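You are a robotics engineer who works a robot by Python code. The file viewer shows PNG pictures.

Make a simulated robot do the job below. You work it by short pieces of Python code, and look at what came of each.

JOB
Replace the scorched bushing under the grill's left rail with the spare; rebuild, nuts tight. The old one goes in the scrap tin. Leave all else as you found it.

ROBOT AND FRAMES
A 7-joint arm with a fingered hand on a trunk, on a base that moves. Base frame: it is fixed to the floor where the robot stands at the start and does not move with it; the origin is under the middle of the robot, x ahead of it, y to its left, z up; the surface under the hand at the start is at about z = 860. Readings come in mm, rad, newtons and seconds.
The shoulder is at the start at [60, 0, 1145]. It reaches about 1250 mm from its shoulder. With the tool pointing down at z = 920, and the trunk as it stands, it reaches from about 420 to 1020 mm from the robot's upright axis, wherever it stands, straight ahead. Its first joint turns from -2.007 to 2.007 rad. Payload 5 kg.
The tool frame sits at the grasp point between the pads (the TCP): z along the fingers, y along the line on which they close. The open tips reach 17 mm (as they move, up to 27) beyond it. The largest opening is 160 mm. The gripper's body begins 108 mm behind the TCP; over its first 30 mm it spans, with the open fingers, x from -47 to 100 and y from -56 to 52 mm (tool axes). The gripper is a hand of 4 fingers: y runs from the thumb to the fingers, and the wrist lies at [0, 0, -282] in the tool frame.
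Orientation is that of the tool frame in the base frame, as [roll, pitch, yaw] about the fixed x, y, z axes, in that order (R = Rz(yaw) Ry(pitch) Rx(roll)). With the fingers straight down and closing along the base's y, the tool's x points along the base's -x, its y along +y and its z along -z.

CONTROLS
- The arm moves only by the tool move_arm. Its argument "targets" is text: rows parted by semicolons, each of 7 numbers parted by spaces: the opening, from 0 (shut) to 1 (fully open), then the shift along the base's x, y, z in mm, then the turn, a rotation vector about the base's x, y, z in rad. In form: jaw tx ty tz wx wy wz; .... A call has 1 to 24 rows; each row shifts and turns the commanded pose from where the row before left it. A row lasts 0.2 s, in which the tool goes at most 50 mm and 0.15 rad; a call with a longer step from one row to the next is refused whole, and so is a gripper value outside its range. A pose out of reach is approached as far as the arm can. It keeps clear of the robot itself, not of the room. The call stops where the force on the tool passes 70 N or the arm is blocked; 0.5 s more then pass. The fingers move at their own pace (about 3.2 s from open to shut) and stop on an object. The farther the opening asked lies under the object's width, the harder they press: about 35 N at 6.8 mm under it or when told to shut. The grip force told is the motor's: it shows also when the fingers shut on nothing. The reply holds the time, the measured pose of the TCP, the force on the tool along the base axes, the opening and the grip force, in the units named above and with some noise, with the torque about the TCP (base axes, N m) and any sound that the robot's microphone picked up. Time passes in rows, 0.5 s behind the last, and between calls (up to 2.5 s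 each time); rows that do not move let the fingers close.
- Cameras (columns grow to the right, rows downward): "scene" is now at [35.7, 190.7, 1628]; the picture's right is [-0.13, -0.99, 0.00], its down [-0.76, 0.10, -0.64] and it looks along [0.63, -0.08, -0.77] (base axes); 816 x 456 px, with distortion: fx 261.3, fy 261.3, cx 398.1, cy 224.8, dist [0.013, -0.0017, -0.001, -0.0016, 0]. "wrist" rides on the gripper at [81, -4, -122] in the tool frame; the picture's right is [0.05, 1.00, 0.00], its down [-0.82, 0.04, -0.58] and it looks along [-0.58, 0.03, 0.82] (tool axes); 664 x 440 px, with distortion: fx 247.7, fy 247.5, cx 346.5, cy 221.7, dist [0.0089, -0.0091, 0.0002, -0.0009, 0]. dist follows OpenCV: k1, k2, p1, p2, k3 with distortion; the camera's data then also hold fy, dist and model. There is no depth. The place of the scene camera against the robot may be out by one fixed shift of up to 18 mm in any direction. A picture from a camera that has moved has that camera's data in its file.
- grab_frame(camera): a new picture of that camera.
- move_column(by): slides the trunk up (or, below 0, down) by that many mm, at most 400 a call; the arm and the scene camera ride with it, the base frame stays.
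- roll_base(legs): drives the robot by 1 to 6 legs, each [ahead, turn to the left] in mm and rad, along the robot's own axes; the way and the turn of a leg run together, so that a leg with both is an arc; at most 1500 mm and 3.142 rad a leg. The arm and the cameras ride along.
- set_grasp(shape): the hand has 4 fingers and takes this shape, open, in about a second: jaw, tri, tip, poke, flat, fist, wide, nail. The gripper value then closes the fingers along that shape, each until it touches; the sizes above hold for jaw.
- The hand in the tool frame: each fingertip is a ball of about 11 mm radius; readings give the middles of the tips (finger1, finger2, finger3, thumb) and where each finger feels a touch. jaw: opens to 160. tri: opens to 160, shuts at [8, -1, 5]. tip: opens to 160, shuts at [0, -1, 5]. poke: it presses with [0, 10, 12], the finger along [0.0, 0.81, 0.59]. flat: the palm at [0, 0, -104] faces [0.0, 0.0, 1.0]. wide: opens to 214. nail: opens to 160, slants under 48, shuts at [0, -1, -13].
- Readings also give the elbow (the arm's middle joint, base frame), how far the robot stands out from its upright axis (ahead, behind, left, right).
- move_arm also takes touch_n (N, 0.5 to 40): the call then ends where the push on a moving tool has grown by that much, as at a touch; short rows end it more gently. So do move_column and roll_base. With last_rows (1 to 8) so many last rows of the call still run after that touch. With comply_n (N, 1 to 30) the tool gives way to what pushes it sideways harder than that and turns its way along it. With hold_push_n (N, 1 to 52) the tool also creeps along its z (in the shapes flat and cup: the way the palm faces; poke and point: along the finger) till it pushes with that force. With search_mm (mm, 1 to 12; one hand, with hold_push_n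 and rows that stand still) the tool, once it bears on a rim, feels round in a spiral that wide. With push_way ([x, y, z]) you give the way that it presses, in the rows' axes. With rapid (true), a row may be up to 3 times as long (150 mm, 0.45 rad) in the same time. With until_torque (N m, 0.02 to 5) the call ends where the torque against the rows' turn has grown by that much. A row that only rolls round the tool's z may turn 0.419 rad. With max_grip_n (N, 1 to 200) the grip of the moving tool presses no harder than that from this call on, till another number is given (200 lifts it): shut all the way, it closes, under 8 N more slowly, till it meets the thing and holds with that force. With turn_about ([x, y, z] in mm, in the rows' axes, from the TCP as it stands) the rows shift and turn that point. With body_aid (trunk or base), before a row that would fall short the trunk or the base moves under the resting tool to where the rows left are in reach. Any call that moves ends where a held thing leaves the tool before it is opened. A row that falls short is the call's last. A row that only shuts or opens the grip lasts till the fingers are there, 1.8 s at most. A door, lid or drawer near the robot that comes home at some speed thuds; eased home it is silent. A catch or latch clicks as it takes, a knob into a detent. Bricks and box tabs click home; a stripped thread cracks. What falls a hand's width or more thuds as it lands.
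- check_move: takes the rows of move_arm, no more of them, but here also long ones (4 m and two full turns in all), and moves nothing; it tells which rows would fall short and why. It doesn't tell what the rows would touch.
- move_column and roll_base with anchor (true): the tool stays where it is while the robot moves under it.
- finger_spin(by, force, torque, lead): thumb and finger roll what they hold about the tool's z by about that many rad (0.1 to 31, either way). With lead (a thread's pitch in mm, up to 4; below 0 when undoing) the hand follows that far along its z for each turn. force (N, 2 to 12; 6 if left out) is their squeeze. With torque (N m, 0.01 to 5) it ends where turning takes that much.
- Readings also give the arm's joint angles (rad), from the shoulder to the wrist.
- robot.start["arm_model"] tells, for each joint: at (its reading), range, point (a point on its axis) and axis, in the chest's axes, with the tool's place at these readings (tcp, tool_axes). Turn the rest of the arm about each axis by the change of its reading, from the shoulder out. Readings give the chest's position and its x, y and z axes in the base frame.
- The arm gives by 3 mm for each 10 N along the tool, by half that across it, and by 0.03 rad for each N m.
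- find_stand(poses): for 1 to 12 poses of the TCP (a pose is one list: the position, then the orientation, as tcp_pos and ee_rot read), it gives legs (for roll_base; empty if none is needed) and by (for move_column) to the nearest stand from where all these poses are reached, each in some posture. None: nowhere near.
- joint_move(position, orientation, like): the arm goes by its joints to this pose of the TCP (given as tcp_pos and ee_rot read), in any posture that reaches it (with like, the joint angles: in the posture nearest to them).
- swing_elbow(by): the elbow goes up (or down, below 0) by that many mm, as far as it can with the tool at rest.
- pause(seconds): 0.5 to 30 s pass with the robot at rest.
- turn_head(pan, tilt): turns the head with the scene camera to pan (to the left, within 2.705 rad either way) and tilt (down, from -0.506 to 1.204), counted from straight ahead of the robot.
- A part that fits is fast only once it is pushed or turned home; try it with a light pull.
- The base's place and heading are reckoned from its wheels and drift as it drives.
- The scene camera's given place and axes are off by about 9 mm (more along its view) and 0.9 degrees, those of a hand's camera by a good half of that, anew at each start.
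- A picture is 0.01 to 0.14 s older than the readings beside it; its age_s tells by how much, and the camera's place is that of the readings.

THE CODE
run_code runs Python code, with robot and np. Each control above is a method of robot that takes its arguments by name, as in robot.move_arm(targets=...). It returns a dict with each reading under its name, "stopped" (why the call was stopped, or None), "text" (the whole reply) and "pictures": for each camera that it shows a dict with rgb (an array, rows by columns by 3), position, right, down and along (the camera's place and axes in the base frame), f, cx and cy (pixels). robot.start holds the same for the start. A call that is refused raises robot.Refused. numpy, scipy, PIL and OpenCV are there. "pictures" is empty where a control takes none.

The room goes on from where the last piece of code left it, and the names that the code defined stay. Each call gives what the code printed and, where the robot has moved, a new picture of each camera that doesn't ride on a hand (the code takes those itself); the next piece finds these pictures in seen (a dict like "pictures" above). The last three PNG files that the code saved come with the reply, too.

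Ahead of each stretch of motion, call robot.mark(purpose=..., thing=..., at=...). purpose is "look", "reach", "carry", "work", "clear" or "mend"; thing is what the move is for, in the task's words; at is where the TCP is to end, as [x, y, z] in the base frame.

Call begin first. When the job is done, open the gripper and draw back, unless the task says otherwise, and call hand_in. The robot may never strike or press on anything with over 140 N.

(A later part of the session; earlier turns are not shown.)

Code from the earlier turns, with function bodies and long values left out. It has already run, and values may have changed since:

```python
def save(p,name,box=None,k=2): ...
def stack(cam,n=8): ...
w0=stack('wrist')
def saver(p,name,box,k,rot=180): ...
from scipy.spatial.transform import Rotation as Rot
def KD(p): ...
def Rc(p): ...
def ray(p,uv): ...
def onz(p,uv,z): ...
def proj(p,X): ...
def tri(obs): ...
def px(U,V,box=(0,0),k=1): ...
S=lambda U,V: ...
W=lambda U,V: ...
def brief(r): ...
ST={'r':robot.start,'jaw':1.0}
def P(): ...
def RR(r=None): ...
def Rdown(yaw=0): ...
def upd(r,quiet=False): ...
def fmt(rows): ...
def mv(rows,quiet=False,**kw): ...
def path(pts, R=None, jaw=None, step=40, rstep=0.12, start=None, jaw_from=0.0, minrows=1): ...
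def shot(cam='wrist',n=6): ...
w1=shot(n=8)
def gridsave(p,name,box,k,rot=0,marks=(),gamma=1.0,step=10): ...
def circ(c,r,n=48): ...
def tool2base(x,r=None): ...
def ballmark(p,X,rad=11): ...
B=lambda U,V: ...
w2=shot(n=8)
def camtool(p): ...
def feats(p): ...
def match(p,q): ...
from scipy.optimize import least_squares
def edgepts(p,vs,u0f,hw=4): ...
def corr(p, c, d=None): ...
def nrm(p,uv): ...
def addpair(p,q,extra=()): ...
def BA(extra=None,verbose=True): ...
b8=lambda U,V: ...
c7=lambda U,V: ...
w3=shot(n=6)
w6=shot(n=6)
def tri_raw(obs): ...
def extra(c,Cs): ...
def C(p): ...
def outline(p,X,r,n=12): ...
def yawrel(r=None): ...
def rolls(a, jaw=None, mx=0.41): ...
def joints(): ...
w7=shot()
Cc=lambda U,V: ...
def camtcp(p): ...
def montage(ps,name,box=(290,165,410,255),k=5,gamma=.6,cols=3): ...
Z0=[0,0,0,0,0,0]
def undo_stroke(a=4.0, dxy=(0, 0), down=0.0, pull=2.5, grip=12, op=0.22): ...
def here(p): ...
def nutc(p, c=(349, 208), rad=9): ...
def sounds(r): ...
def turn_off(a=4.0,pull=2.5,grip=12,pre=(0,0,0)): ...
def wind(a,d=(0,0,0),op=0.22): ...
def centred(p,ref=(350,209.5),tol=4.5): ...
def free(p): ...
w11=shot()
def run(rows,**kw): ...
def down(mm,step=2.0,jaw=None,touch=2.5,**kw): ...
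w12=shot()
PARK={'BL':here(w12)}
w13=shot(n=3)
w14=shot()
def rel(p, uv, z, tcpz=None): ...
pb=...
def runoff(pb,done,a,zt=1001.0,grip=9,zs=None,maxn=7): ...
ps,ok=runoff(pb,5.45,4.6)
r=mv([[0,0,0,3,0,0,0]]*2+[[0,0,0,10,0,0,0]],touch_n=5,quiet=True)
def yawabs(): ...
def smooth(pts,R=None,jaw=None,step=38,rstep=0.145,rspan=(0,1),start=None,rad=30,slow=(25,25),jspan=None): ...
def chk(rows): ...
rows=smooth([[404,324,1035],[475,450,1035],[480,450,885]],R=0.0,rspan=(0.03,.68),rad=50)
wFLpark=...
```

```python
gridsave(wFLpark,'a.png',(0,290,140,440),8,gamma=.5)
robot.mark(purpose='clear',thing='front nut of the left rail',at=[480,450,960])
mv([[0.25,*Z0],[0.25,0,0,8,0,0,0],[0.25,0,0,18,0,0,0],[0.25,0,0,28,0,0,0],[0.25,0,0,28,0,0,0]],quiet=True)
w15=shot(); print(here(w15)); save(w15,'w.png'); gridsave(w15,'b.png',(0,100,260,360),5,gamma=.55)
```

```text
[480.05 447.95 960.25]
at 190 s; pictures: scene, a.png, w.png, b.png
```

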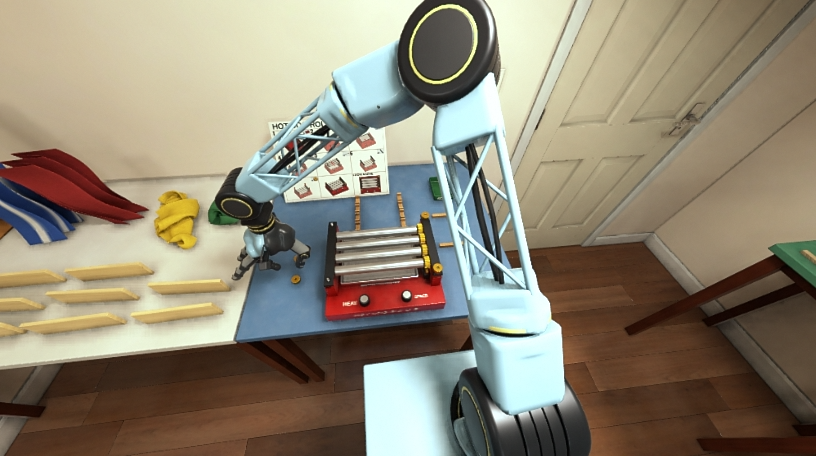

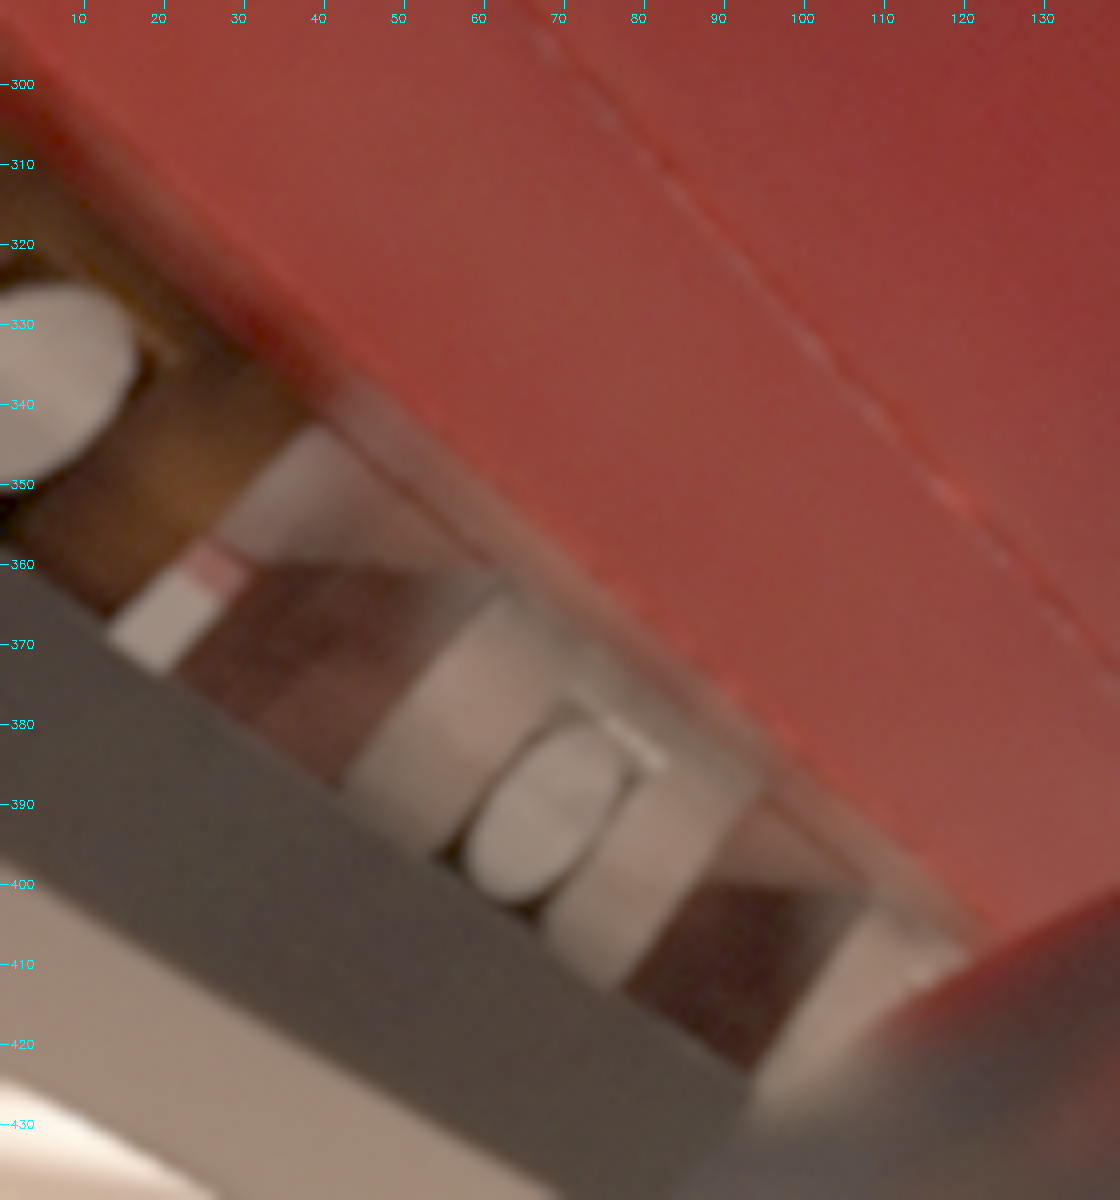

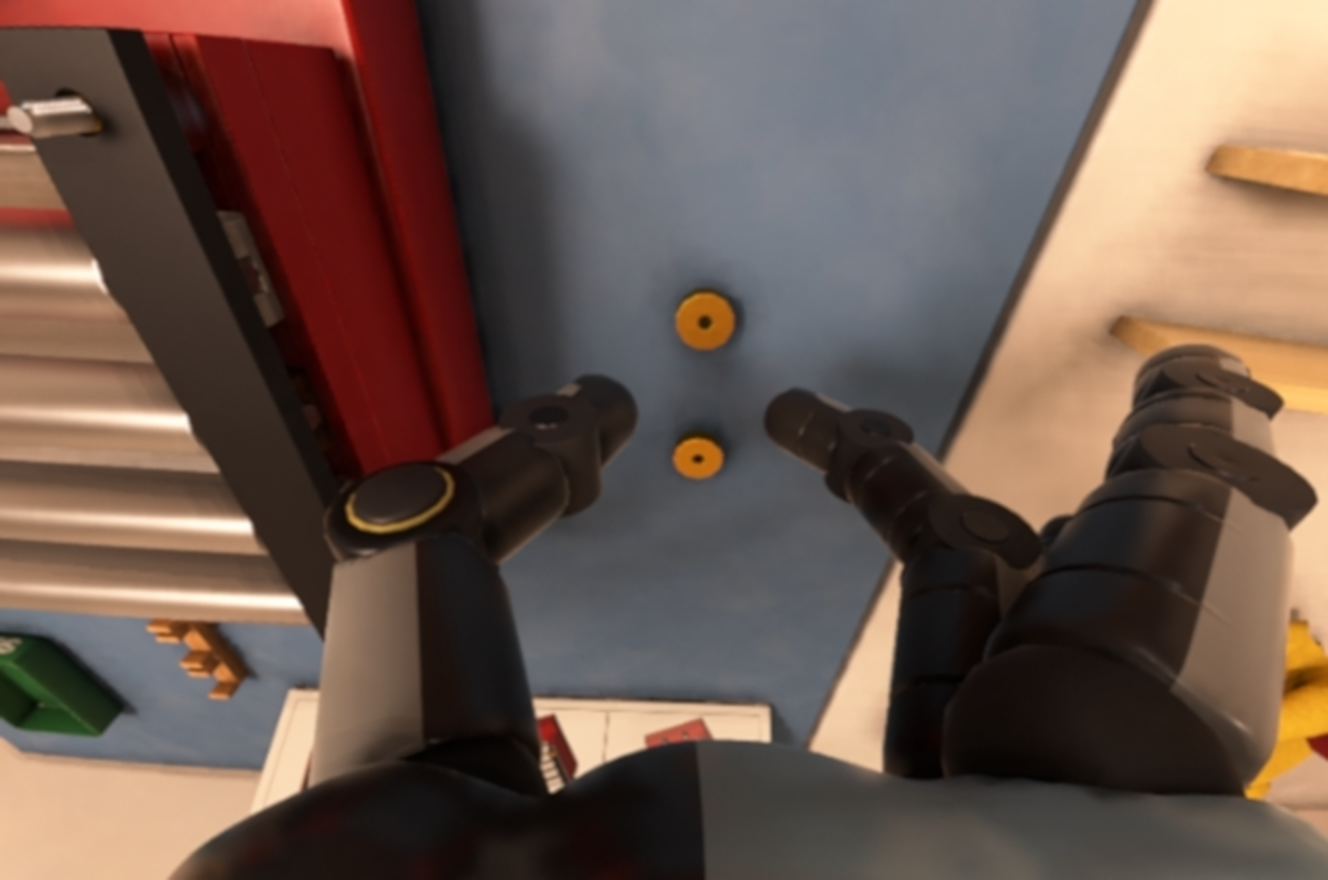

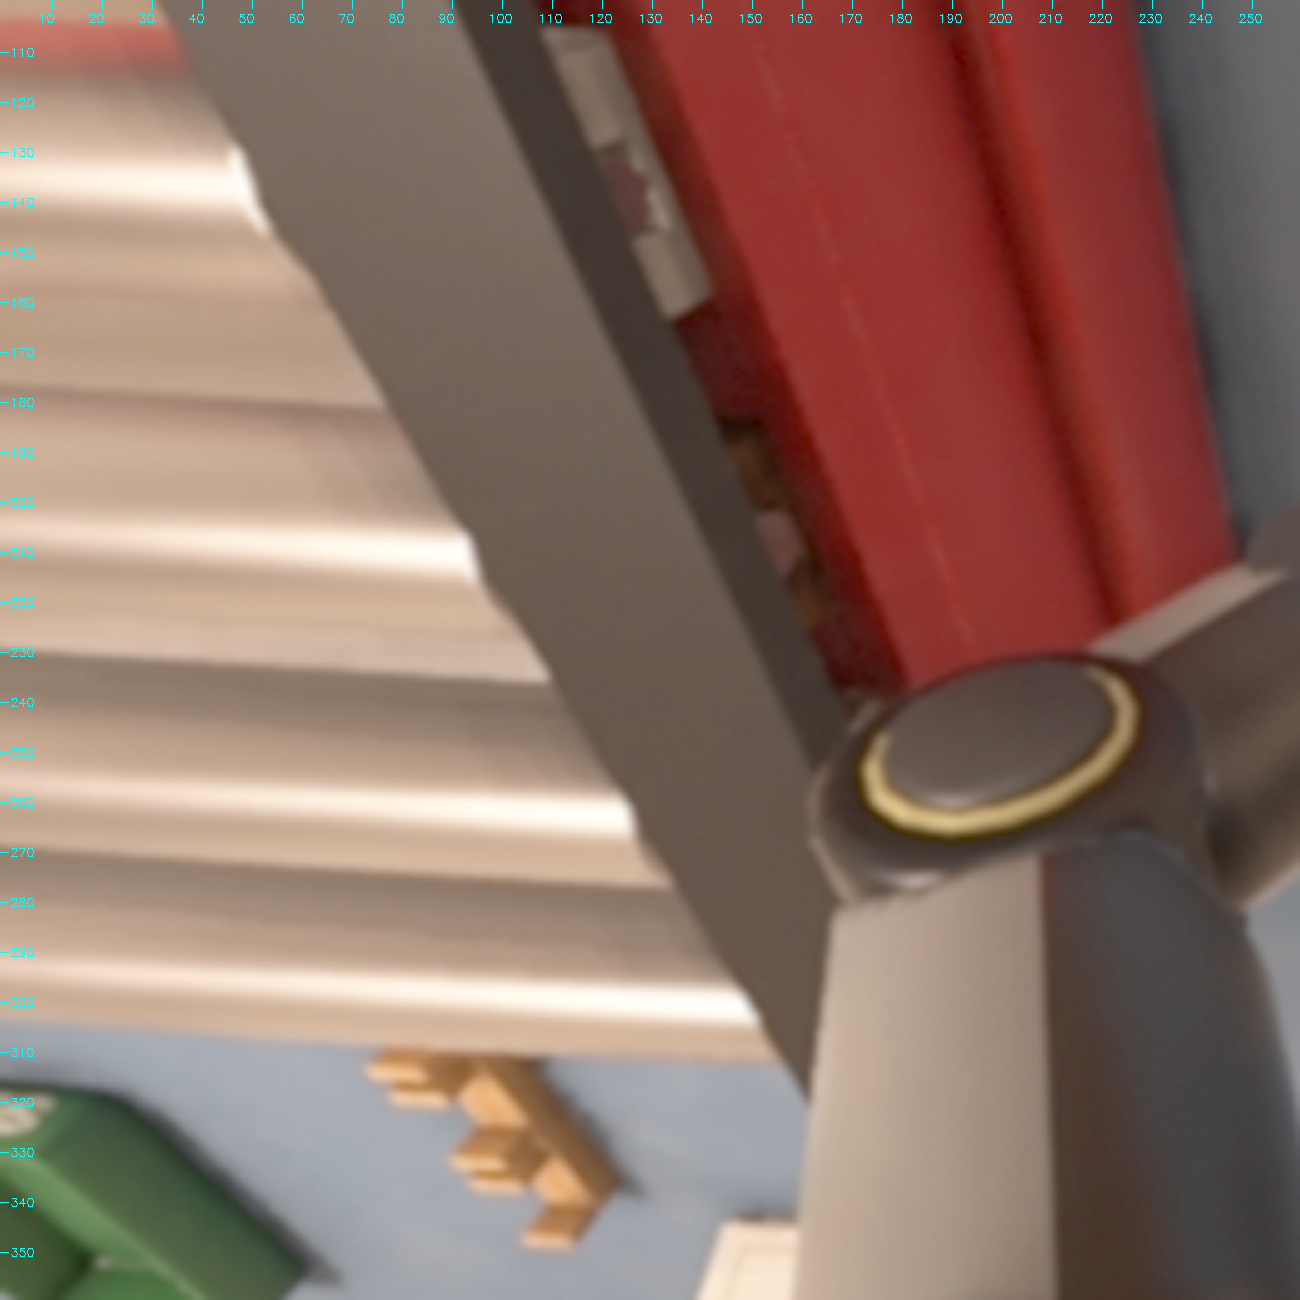

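```python
gridsave(w0,'a.png',(90,0,220,140),9,gamma=.6)
gridsave(w3,'b.png',(250,0,400,190),6,gamma=.8)
gridsave(w7,'c.png',(255,300,355,385),12,gamma=.6)
```

```text
at 190 s; pictures: a.png, b.png, c.png
```

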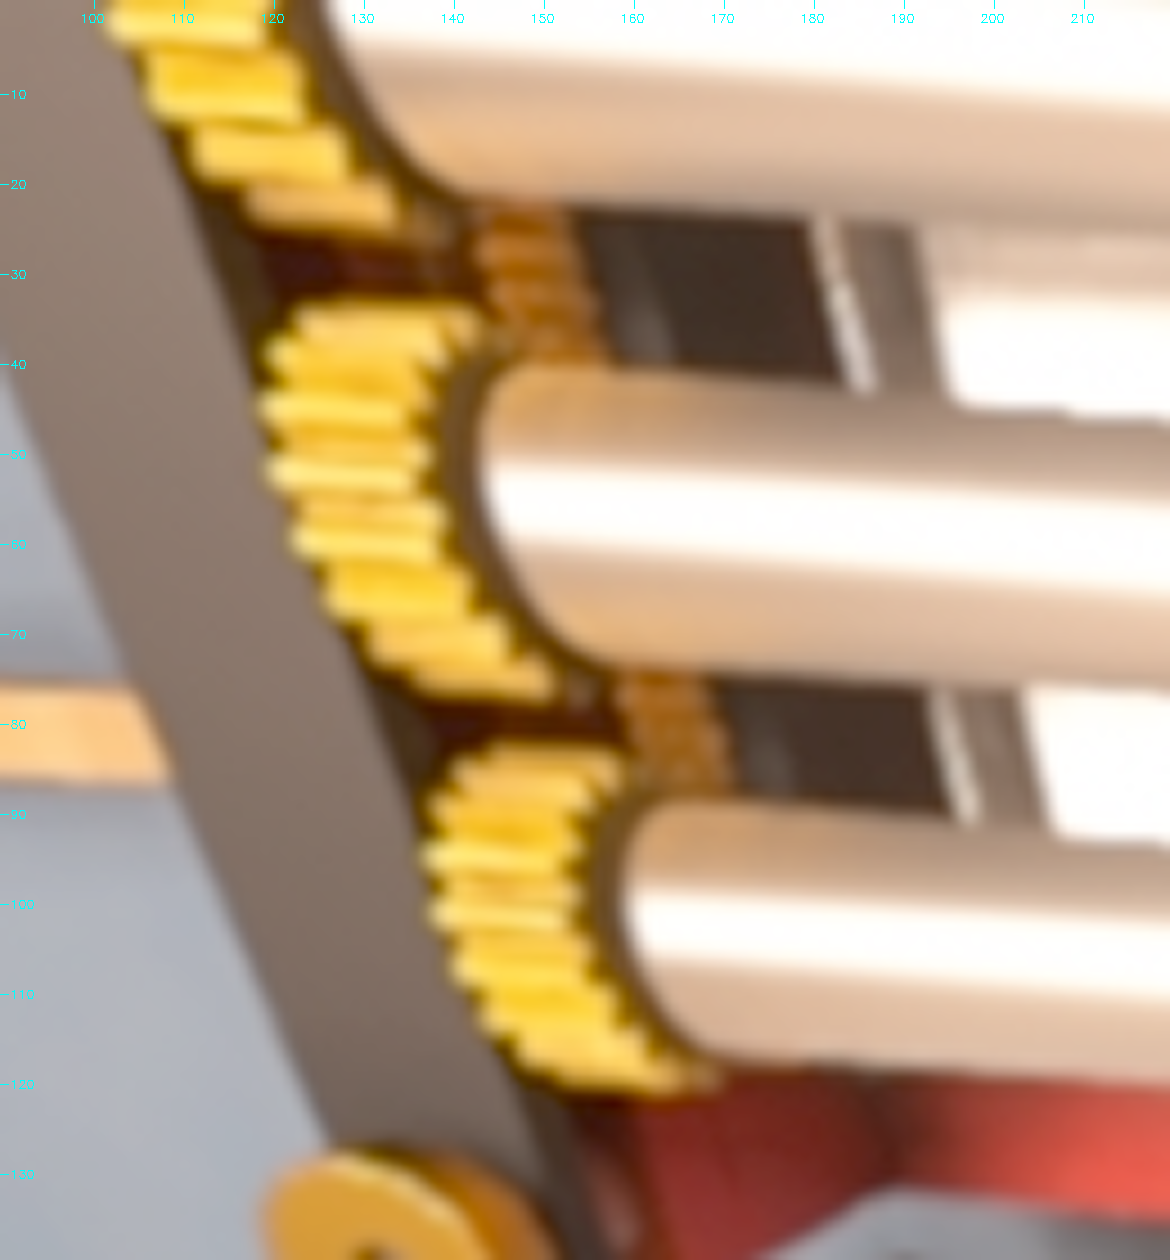

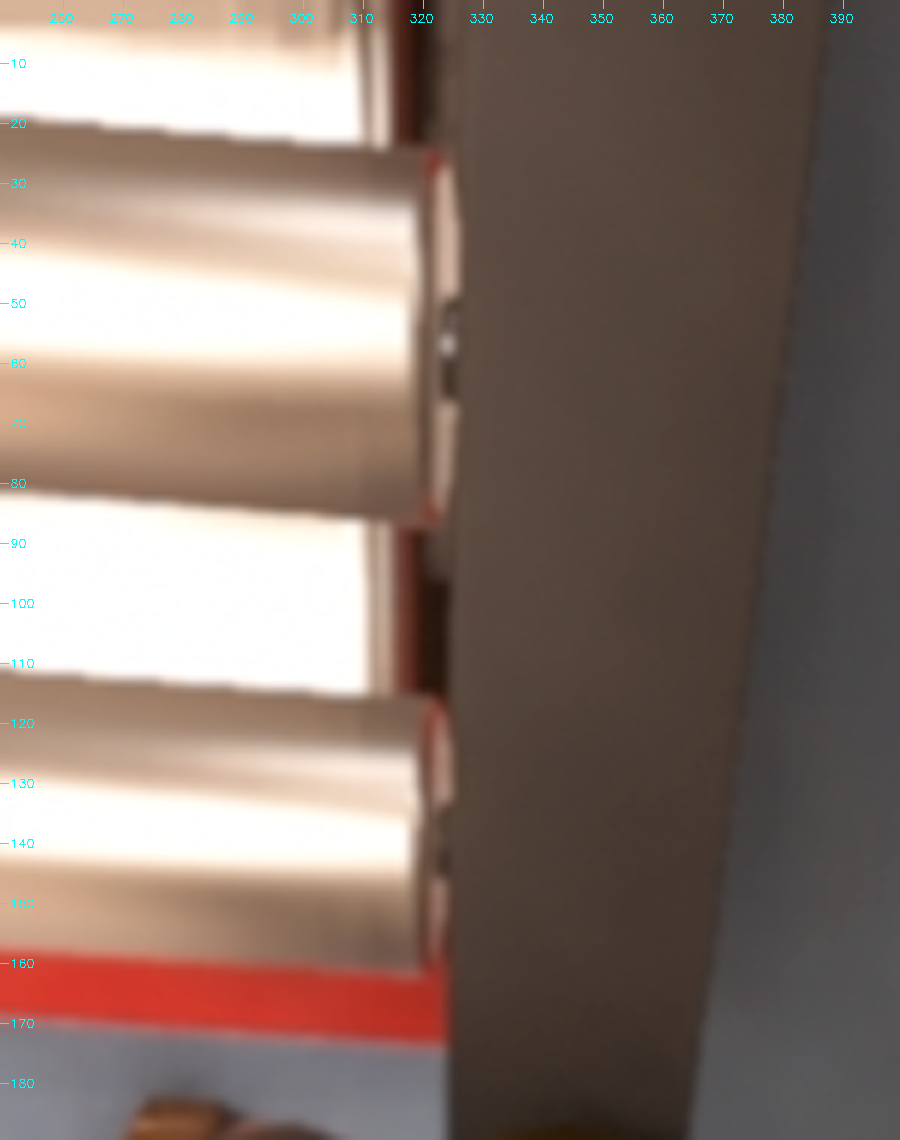

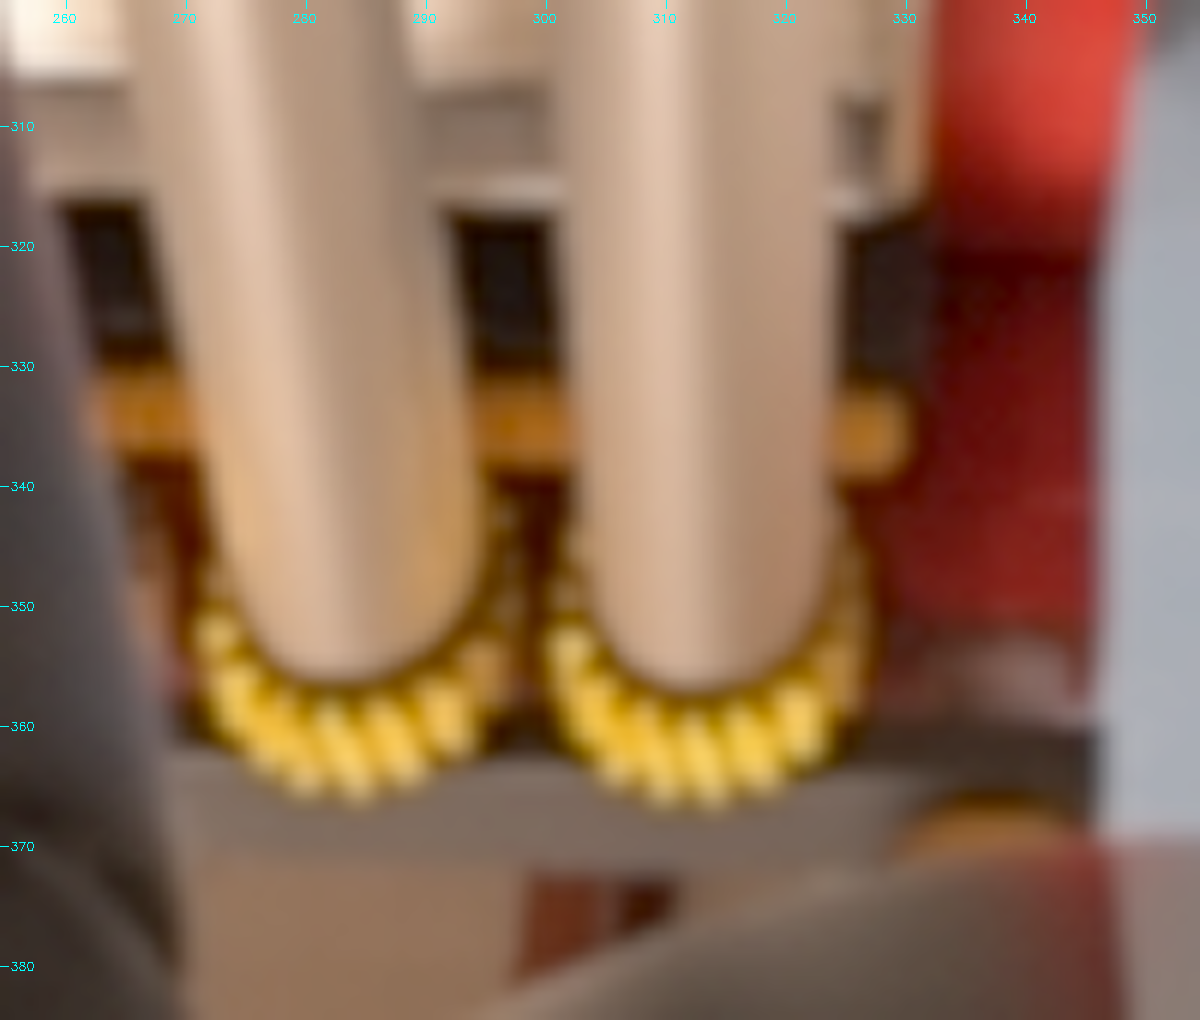

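```python
def edgev(p,u,v0,hw=3):
    g=p['rgb'].astype(float); col=g[int(round(v0))-hw-1:int(round(v0))+hw+2,u-2:u+3].mean(1); d=np.linalg.norm(col[2:]-col[:-2],axis=1); i=int(np.argmax(d[1:-1]))+1
    return (u,int(round(v0))-hw+i+(d[i-1]-d[i+1])/(2*(d[i-1]-2*d[i]+d[i+1])))
obs=[(w3,3,edgev(w3,300,22.5)),(w3,3,edgev(w3,300,85)),(w3,4,edgev(w3,300,114.5)),(w3,4,edgev(w3,300,161)),
     (w2,3,edgev(w2,305,34.5)),(w2,3,edgev(w2,305,86.5)),(w2,4,edgev(w2,305,112.5)),(w2,4,edgev(w2,305,153.5)),
     (w0,2,edgev(w0,170,23)),(w0,3,edgev(w0,170,41)),(w0,3,edgev(w0,180,74.5)),(w0,4,edgev(w0,185,89.5)),(w0,4,edgev(w0,180,117.5)),
     (w7,3,(268.1,325)),(w7,3,(293,325)),(w7,4,(301.3,325)),(w7,4,(324.3,325)),(w6,4,edgev(w6,400,178)),(w6,1,(400,310))]
def res(x):
    x0,dx,z,r,th=x; out=[]
    for p,i,uv in obs[:-1]:
        o,d=ray(C(p),uv); a=np.array([-np.sin(th),np.cos(th),0]); c=np.array([x0+(i-2.5)*dx,310,z]); n=np.cross(d,a); n/=np.linalg.norm(n)
        out.append(abs((c-o)@n)-r)
    return np.array(out)
sol=least_squares(res,[503,40,967,13,-0.015]); print(sol.x.round(3),sol.fun.round(1))
# gears in w7 / w0
for y in (40,45,50): 
    o,d=ray(C(w7),(312.5,366.5)); print('gear outer top',y,(o+d*(y-o[1])/d[1]).round(1)); 
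    o,d=ray(C(w0),(136.5,98)); print('    w0',(o+d*(y-o[1])/d[1]).round(1))
print('right rail inner top edge w0',onz(C(w0),(148.5,125),982).round(1),onz(C(w0),(116,33),982).round(1),'outer',onz(C(w0),(126,124),982).round(1),'w7',onz(C(w7),(297,363.2),982).round(1),onz(C(w7),(297,372),982).round(1))
print('roller left end',onz(C(w3),(324,57),980).round(1),' right end',onz(C(w0),(159.5,100),980).round(1))
# left rail side: bottom edge etc.
def ony(p,uv,y): o,d=ray(C(p),uv); return (o+d*(y-o[1])/d[1]).round(1)
print('rail top/bottom',ony(wFLpark,(0,397),334),ony(wFLpark,(0,358),334),ony(wFLpark,(42,388),334),ony(w12,(63,434),332.5),ony(w12,(76.5,416),332.5))
for y in (325,327,329): print(y,'bush3',[ony(wFLpark,uv,y).tolist() for uv in [(42,388),(63,364),(95,388.5),(76.5,413),(71,377),(83,386),(57,397),(67.5,406),(39,342)]])
```

```text
[ 5.02253e+02  4.14260e+01  9.65048e+02  1.35470e+01 -1.60000e-02] [-0.5 -0.4 -0.5 -0.2 -0.3 -0.6 -0.5  0.  -0.4  0.3 -0.3  0.3 -0.   0.4
  2.   0.8  0.8 -0.8]
gear outer top 40 [559.6  40.  981.5]
    w0 [554.  40. 980.]
gear outer top 45 [560.1  45.  983.7]
    w0 [552.7  45.  986.4]
gear outer top 50 [560.5  50.  985.9]
    w0 [551.5  50.  992.9]
right rail inner top edge w0 [579.7  43.  982. ] [500.4  45.7 982. ] outer [579.8  19.2 982. ] w7 [539.   49.9 982. ] [537.   23.4 982. ]
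roller left end [522.1 311.9 980. ]  right end [554.8  62.8 980. ]
rail top/bottom [495.8 334.  975.7] [485.1 334.  967.8] [507.6 334.  967.7] [613.8 332.5 975.3] [614.4 332.5 968.4]
325 bush3 [[516.8, 325.0, 964.5], [517.0, 325.0, 954.5], [543.6, 325.0, 954.0], [543.0, 325.0, 964.9], [525.7, 325.0, 956.2], [535.6, 325.0, 956.0], [526.7, 325.0, 964.2], [535.3, 325.0, 964.6], [499.8, 325.0, 954.1]]
327 bush3 [[514.7, 327.0, 965.2], [515.0, 327.0, 955.4], [541.1, 327.0, 954.8], [540.5, 327.0, 965.6], [523.6, 327.0, 957.0], [533.2, 327.0, 956.9], [524.4, 327.0, 964.9], [532.9, 327.0, 965.3], [498.0, 327.0, 955.0]]
329 bush3 [[512.7, 329.0, 965.9], [513.0, 329.0, 956.3], [538.6, 329.0, 955.7], [538.0, 329.0, 966.3], [521.4, 329.0, 957.9], [530.9, 329.0, 957.7], [522.2, 329.0, 965.6], [530.6, 329.0, 966.0], [496.3, 329.0, 955.9]]
at 190 s; pictures: none, as the robot has not moved
```

```python
def online(p,uv,xy):
    o,d=ray(C(p),uv); t=np.dot(np.array(xy)-o[:2],d[:2])/np.dot(d[:2],d[:2]); return (o+d*t).round(1)
gridsave(w15,'a.png',(0,5,100,85),12,gamma=.6)
gridsave(wFLpark,'b.png',(320,255,375,310),16,gamma=.6)
gridsave(w11,'c.png',(320,140,385,230),12,gamma=.6)
bl=[(w13,nutc(w13,(351,190))),(wFLpark,nutc(wFLpark,(346,289))),(w15,nutc(w15,(349,229)))]
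print('BL parked',tri([(C(p),uv) for p,uv in bl]))
print('FL parked',onz(C(w15),nutc(w15,(352,161)),872))
print(online(w15,(42,57),(404.6,324)),online(w15,(10,58.5),(404.6,324)))
```

```text
BL parked (array([560.3, 457.3, 876.6]), [4.8, 7.2, 11.8])
FL parked [480.96073746 449.87408934 872.        ]
[405.7 324.1 976.7] [405.3 324.1 988.4]
at 190 s; pictures: a.png, b.png, c.png
```

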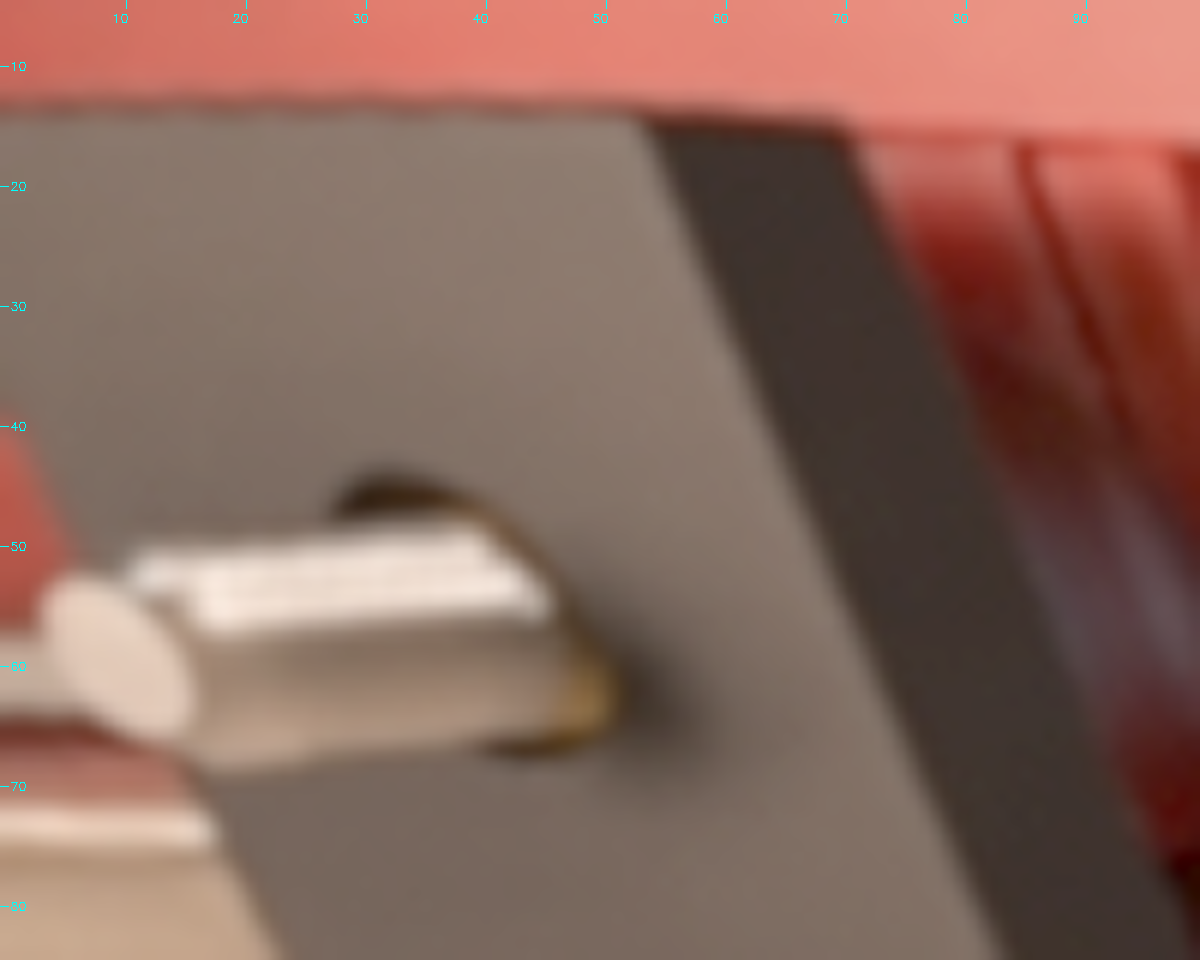

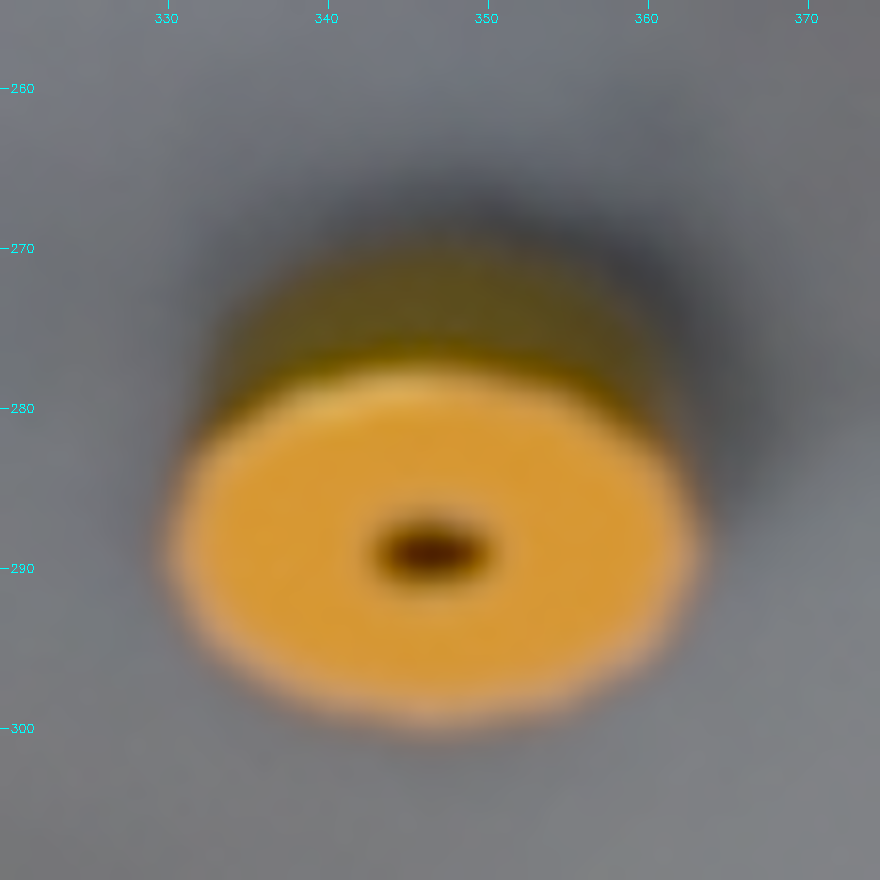

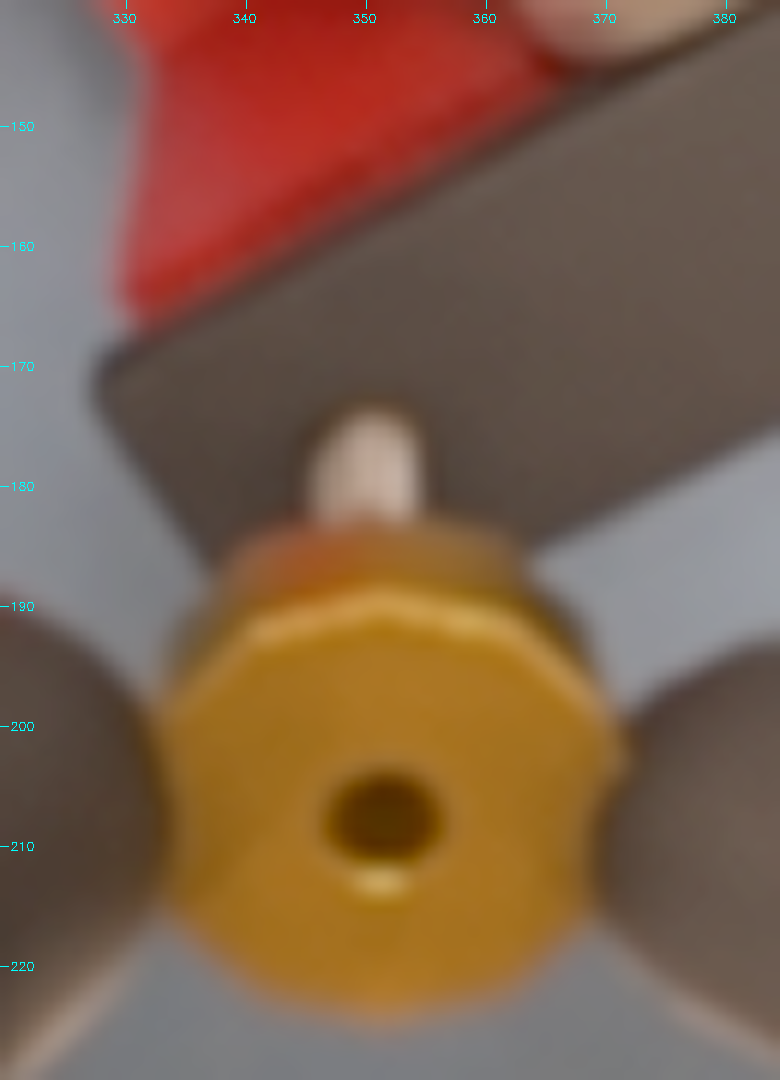

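```python
print([uv for p,uv in bl])
bl=[(w13,(351.4,189.8)),(wFLpark,(346.5,289.0)),(w15,(348.7,228.9))]
print('BL parked',tri([(C(p),uv) for p,uv in bl]))
# table height from the rack's foot corner and the spare's foot
for z in (850,855,860): print(z,onz(C(w6),(602.3,19),z).round(1),'spare foot',onz(C(w7),(360.3,306.8),z).round(1),onz(C(w0),(190.3,139.5),z).round(1),onz(C(w1),Cc(580,327),z).round(1))
print(tri([(C(w7),(360.3,306.8)),(C(w0),(190.3,139.5)),(C(w1),Cc(580,327))]))
print('strip',tri([(C(w7),(386.9,324.2)),(C(w1),Cc(510,568))]), tri([(C(w7),(379.2,354.3)),(C(w1),Cc(31,548))]))
gridsave(w15,'a.png',(325,140,380,250),10,gamma=.6)
gridsave(w14,'b.png',(0,0,664,440),2,gamma=.8)
```

```text
[array([351.45891892, 190.13390534]), array([346.53521926, 288.7683657 ]), array([361.34131817, 240.20996932])]
BL parked (array([560.9, 452.7, 869.5]), [0.7, 0.2, 0.6])
850 [644.7  82.3 850. ] spare foot [635.3  -7.  850. ] [6.379e+02 7.000e-01 8.500e+02] [637.4  -3.6 850. ]
855 [645.1  86.3 855. ] spare foot [634.6   0.  855. ] [636.2   3.8 855. ] [635.5   1.4 855. ]
860 [645.4  90.3 860. ] spare foot [633.9   7.1 860. ] [634.5   6.9 860. ] [633.6   6.5 860. ]
(array([633.9,   7. , 860.2]), [0.2, 0.5, 0.5])
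strip (array([686.9, -26.9, 872.8]), [0.1, 0.1]) (array([ 684.5, -135. ,  876.8]), [0.1, 0.1])
at 190 s; pictures: a.png, b.png
```

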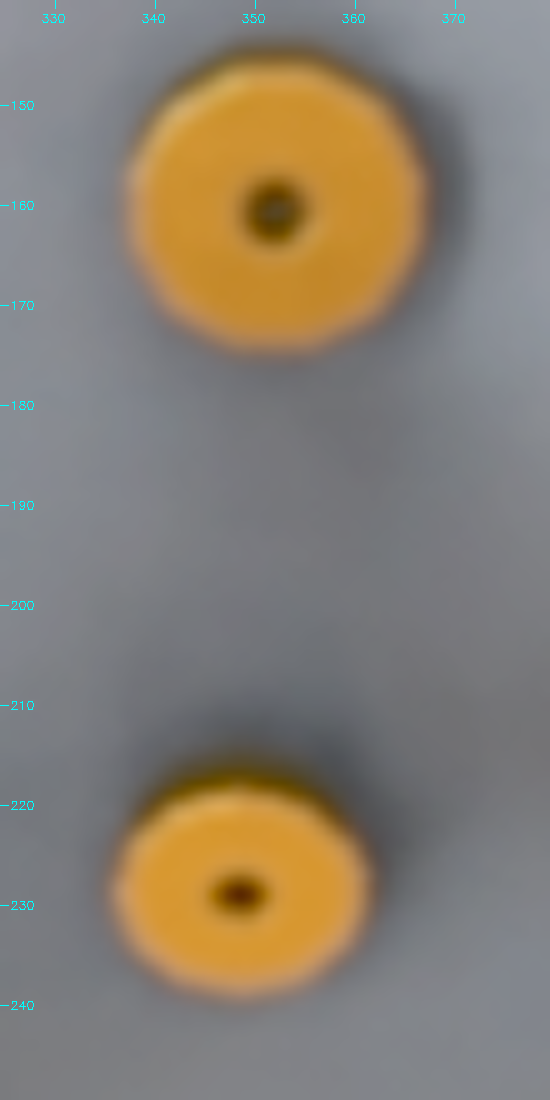

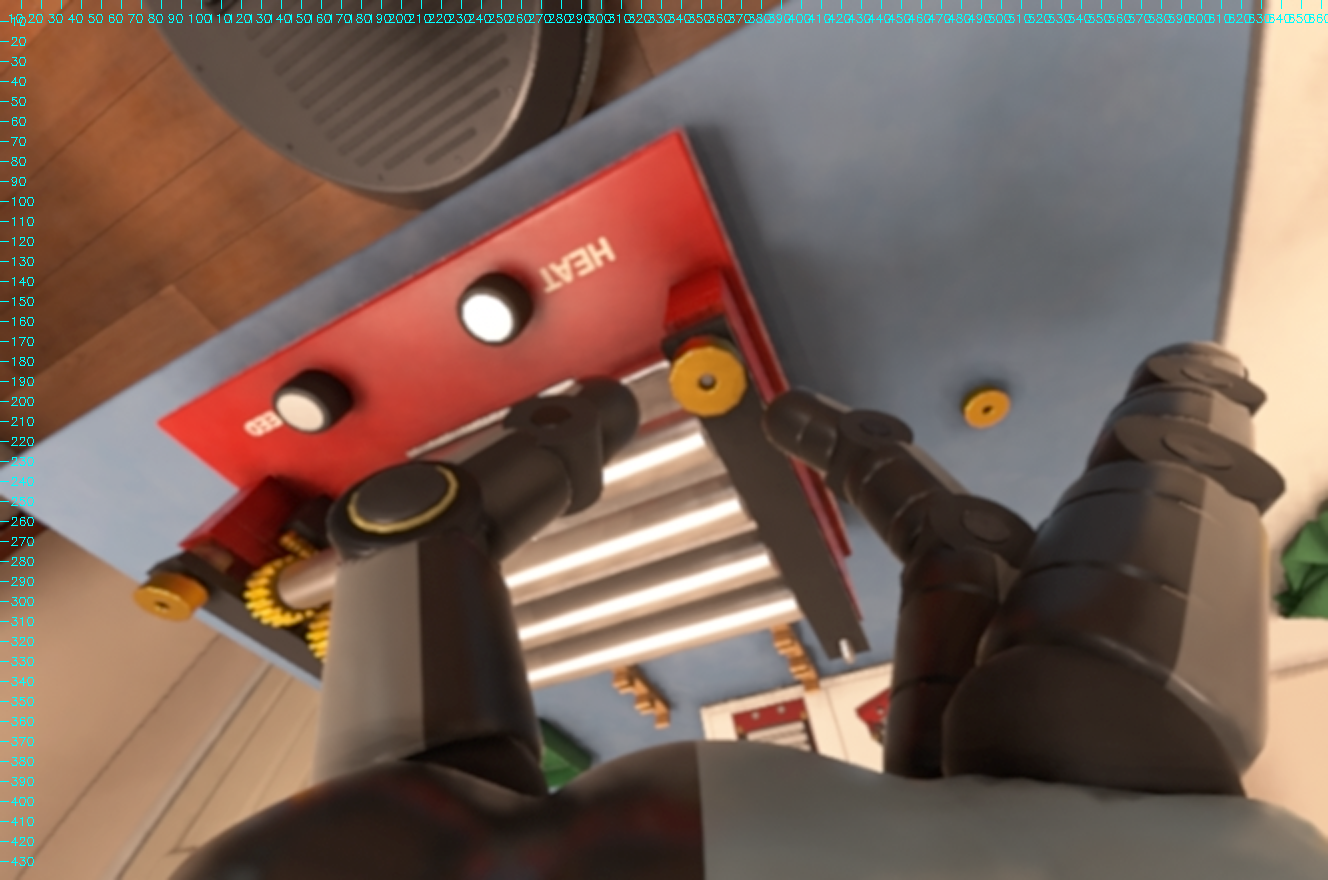

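```python
gridsave(w14,'a.png',(55,235,175,345),10,gamma=.55)
gridsave(w14,'b.png',(380,285,450,345),14,gamma=.55)
gridsave(w12,'c.png',(0,395,90,440),14,gamma=.7)
```

```text
at 190 s; pictures: a.png, b.png, c.png
```

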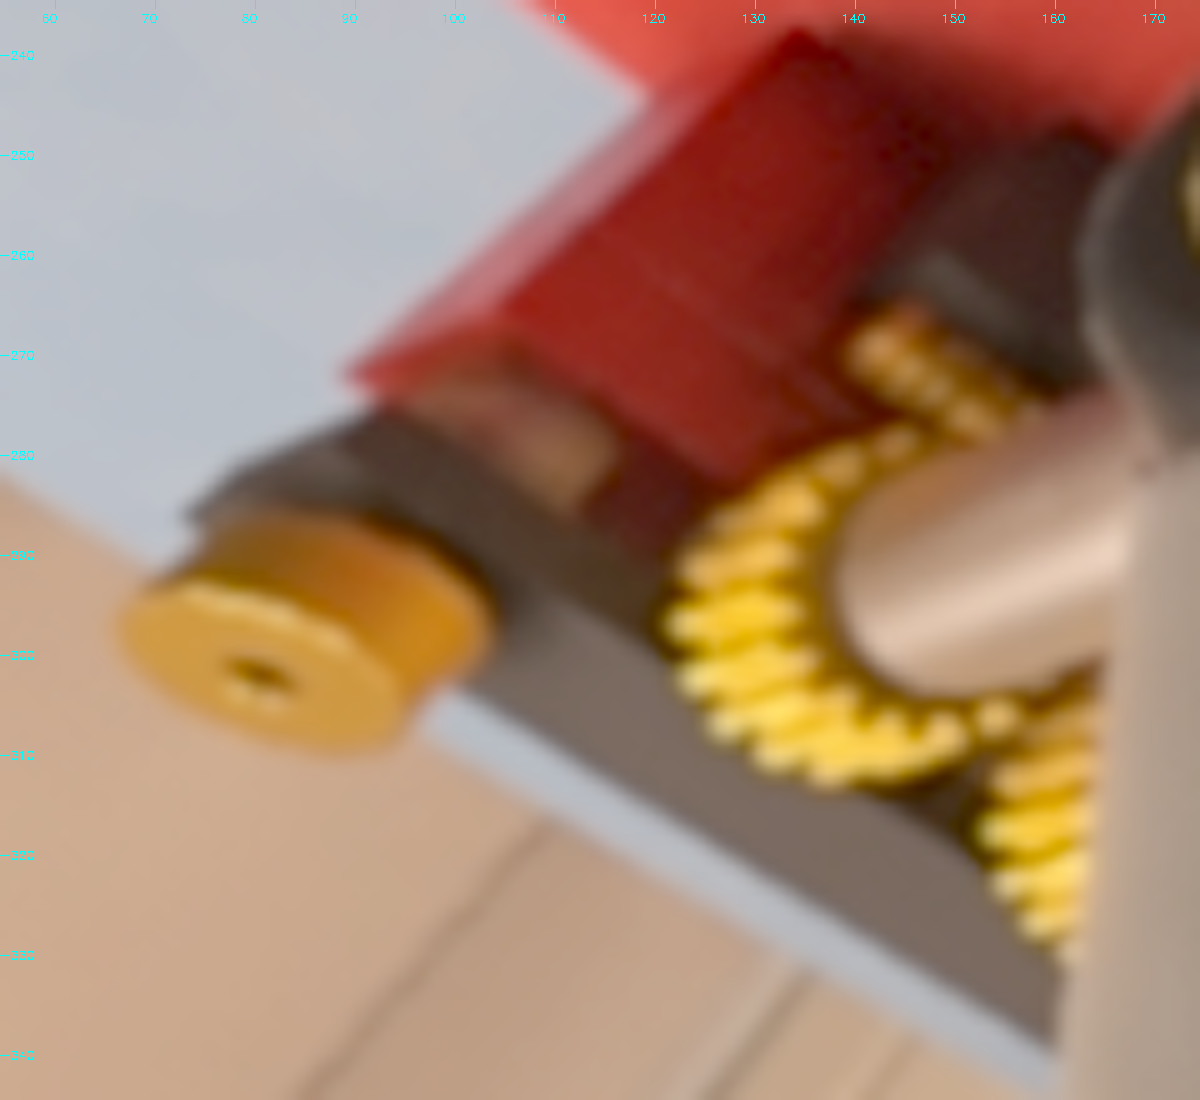

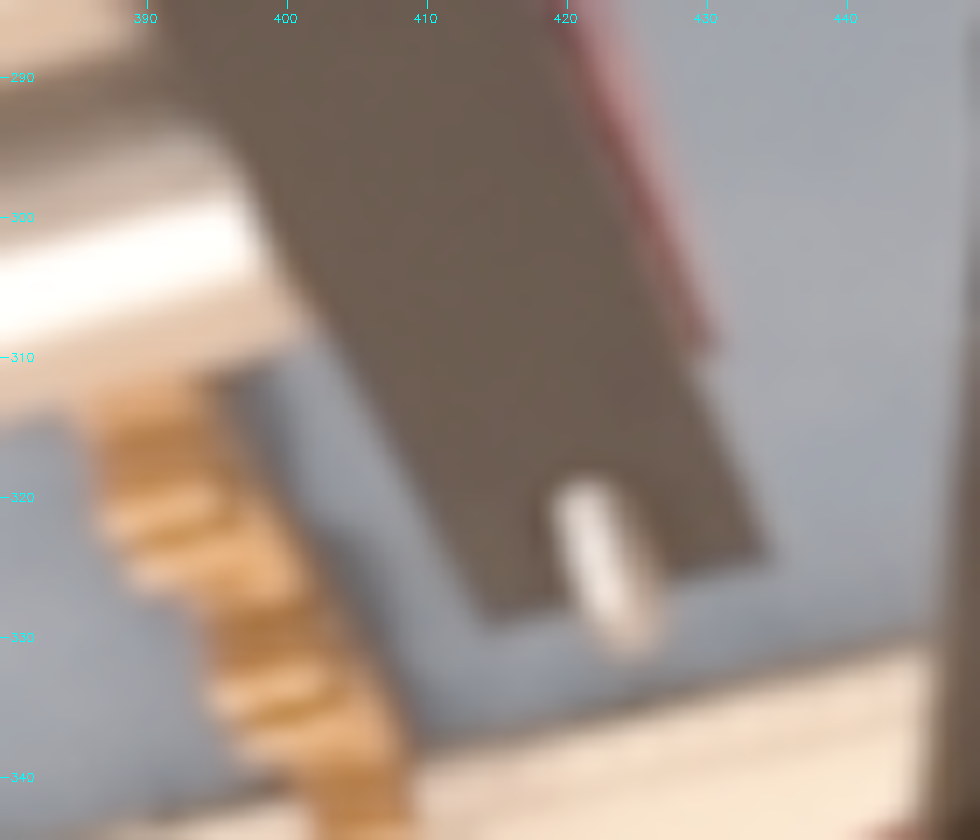

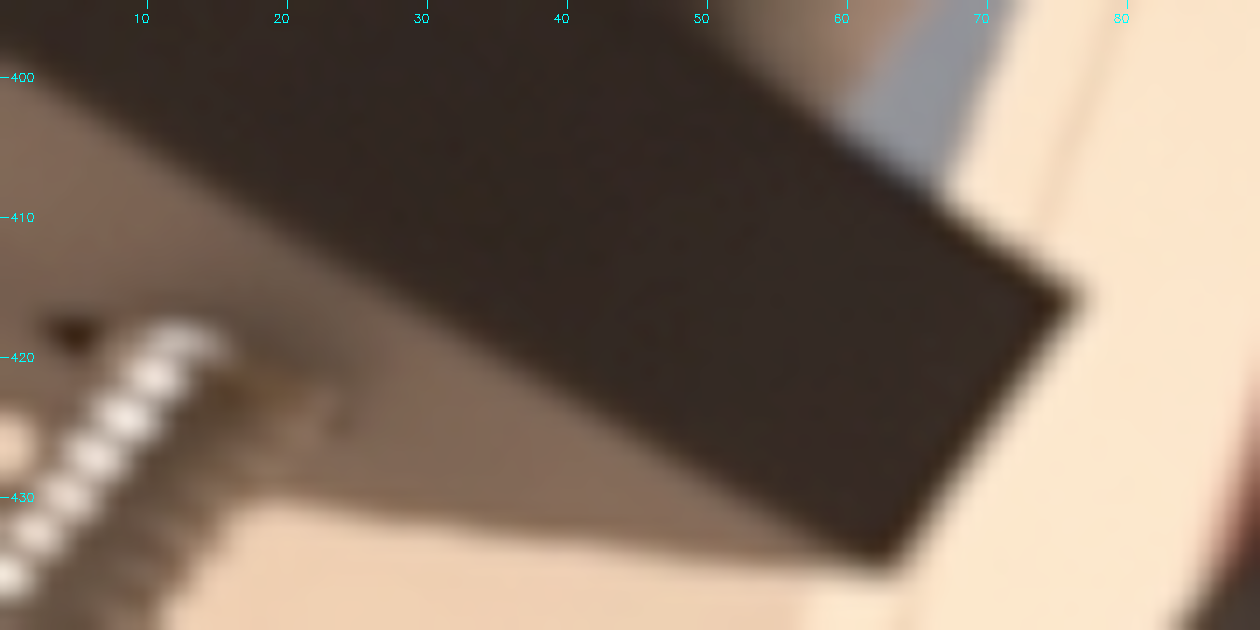

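```python
print('outer',tri([(C(w14),(434.5,324.5)),(C(w12),(63,434.5))]))
print('inner',tri([(C(w14),(414.7,329.5)),(C(w11),(327.8,172.5)),(C(w12),(17,430))]))
print('stud top BL',online(w14,(424.6,329.5),(599.3,320.3)),'base',online(w14,(421.7,320.3),(599.3,320.3)), online(w12,(13,421),(599.3,320.3)))
FR=onz(C(w14),(80.5,302.5),992.3); print(FR)
th=-0.018; ax=np.array([np.cos(th),np.sin(th),0]); ay=np.array([-np.sin(th),np.cos(th),0])
def railbox(p,c,z): 
    c=np.array([c[0],c[1],z]); return proj(C(p),[c+60*ax+12*ay,c-14*ax+12*ay,c-14*ax-12*ay,c+60*ax-12*ay])
gridsave(w14,'a.png',(55,255,175,345),10,gamma=.55,marks=[outline(w14,FR,13),outline(w14,FR-[0,0,10],13),railbox(w14,FR,982.3)])
gridsave(w14,'b.png',(55,255,175,345),10,gamma=.55,marks=[outline(w14,FR,13),outline(w14,FR-[0,0,10],13),railbox(w14,FR,977)])
```

```text
outer (array([615.1, 331.6, 975.2]), [0.0, 0.0])
inner (array([614.6, 308.6, 975.3]), [1.1, 1.2, 1.7])
stud top BL [599.4 320.9 987.4] base [599.3 320.4 975.8] [599.8 320.8 976.1]
[399.2308343   25.62177211 992.3       ]
at 190 s; pictures: a.png, b.png
```

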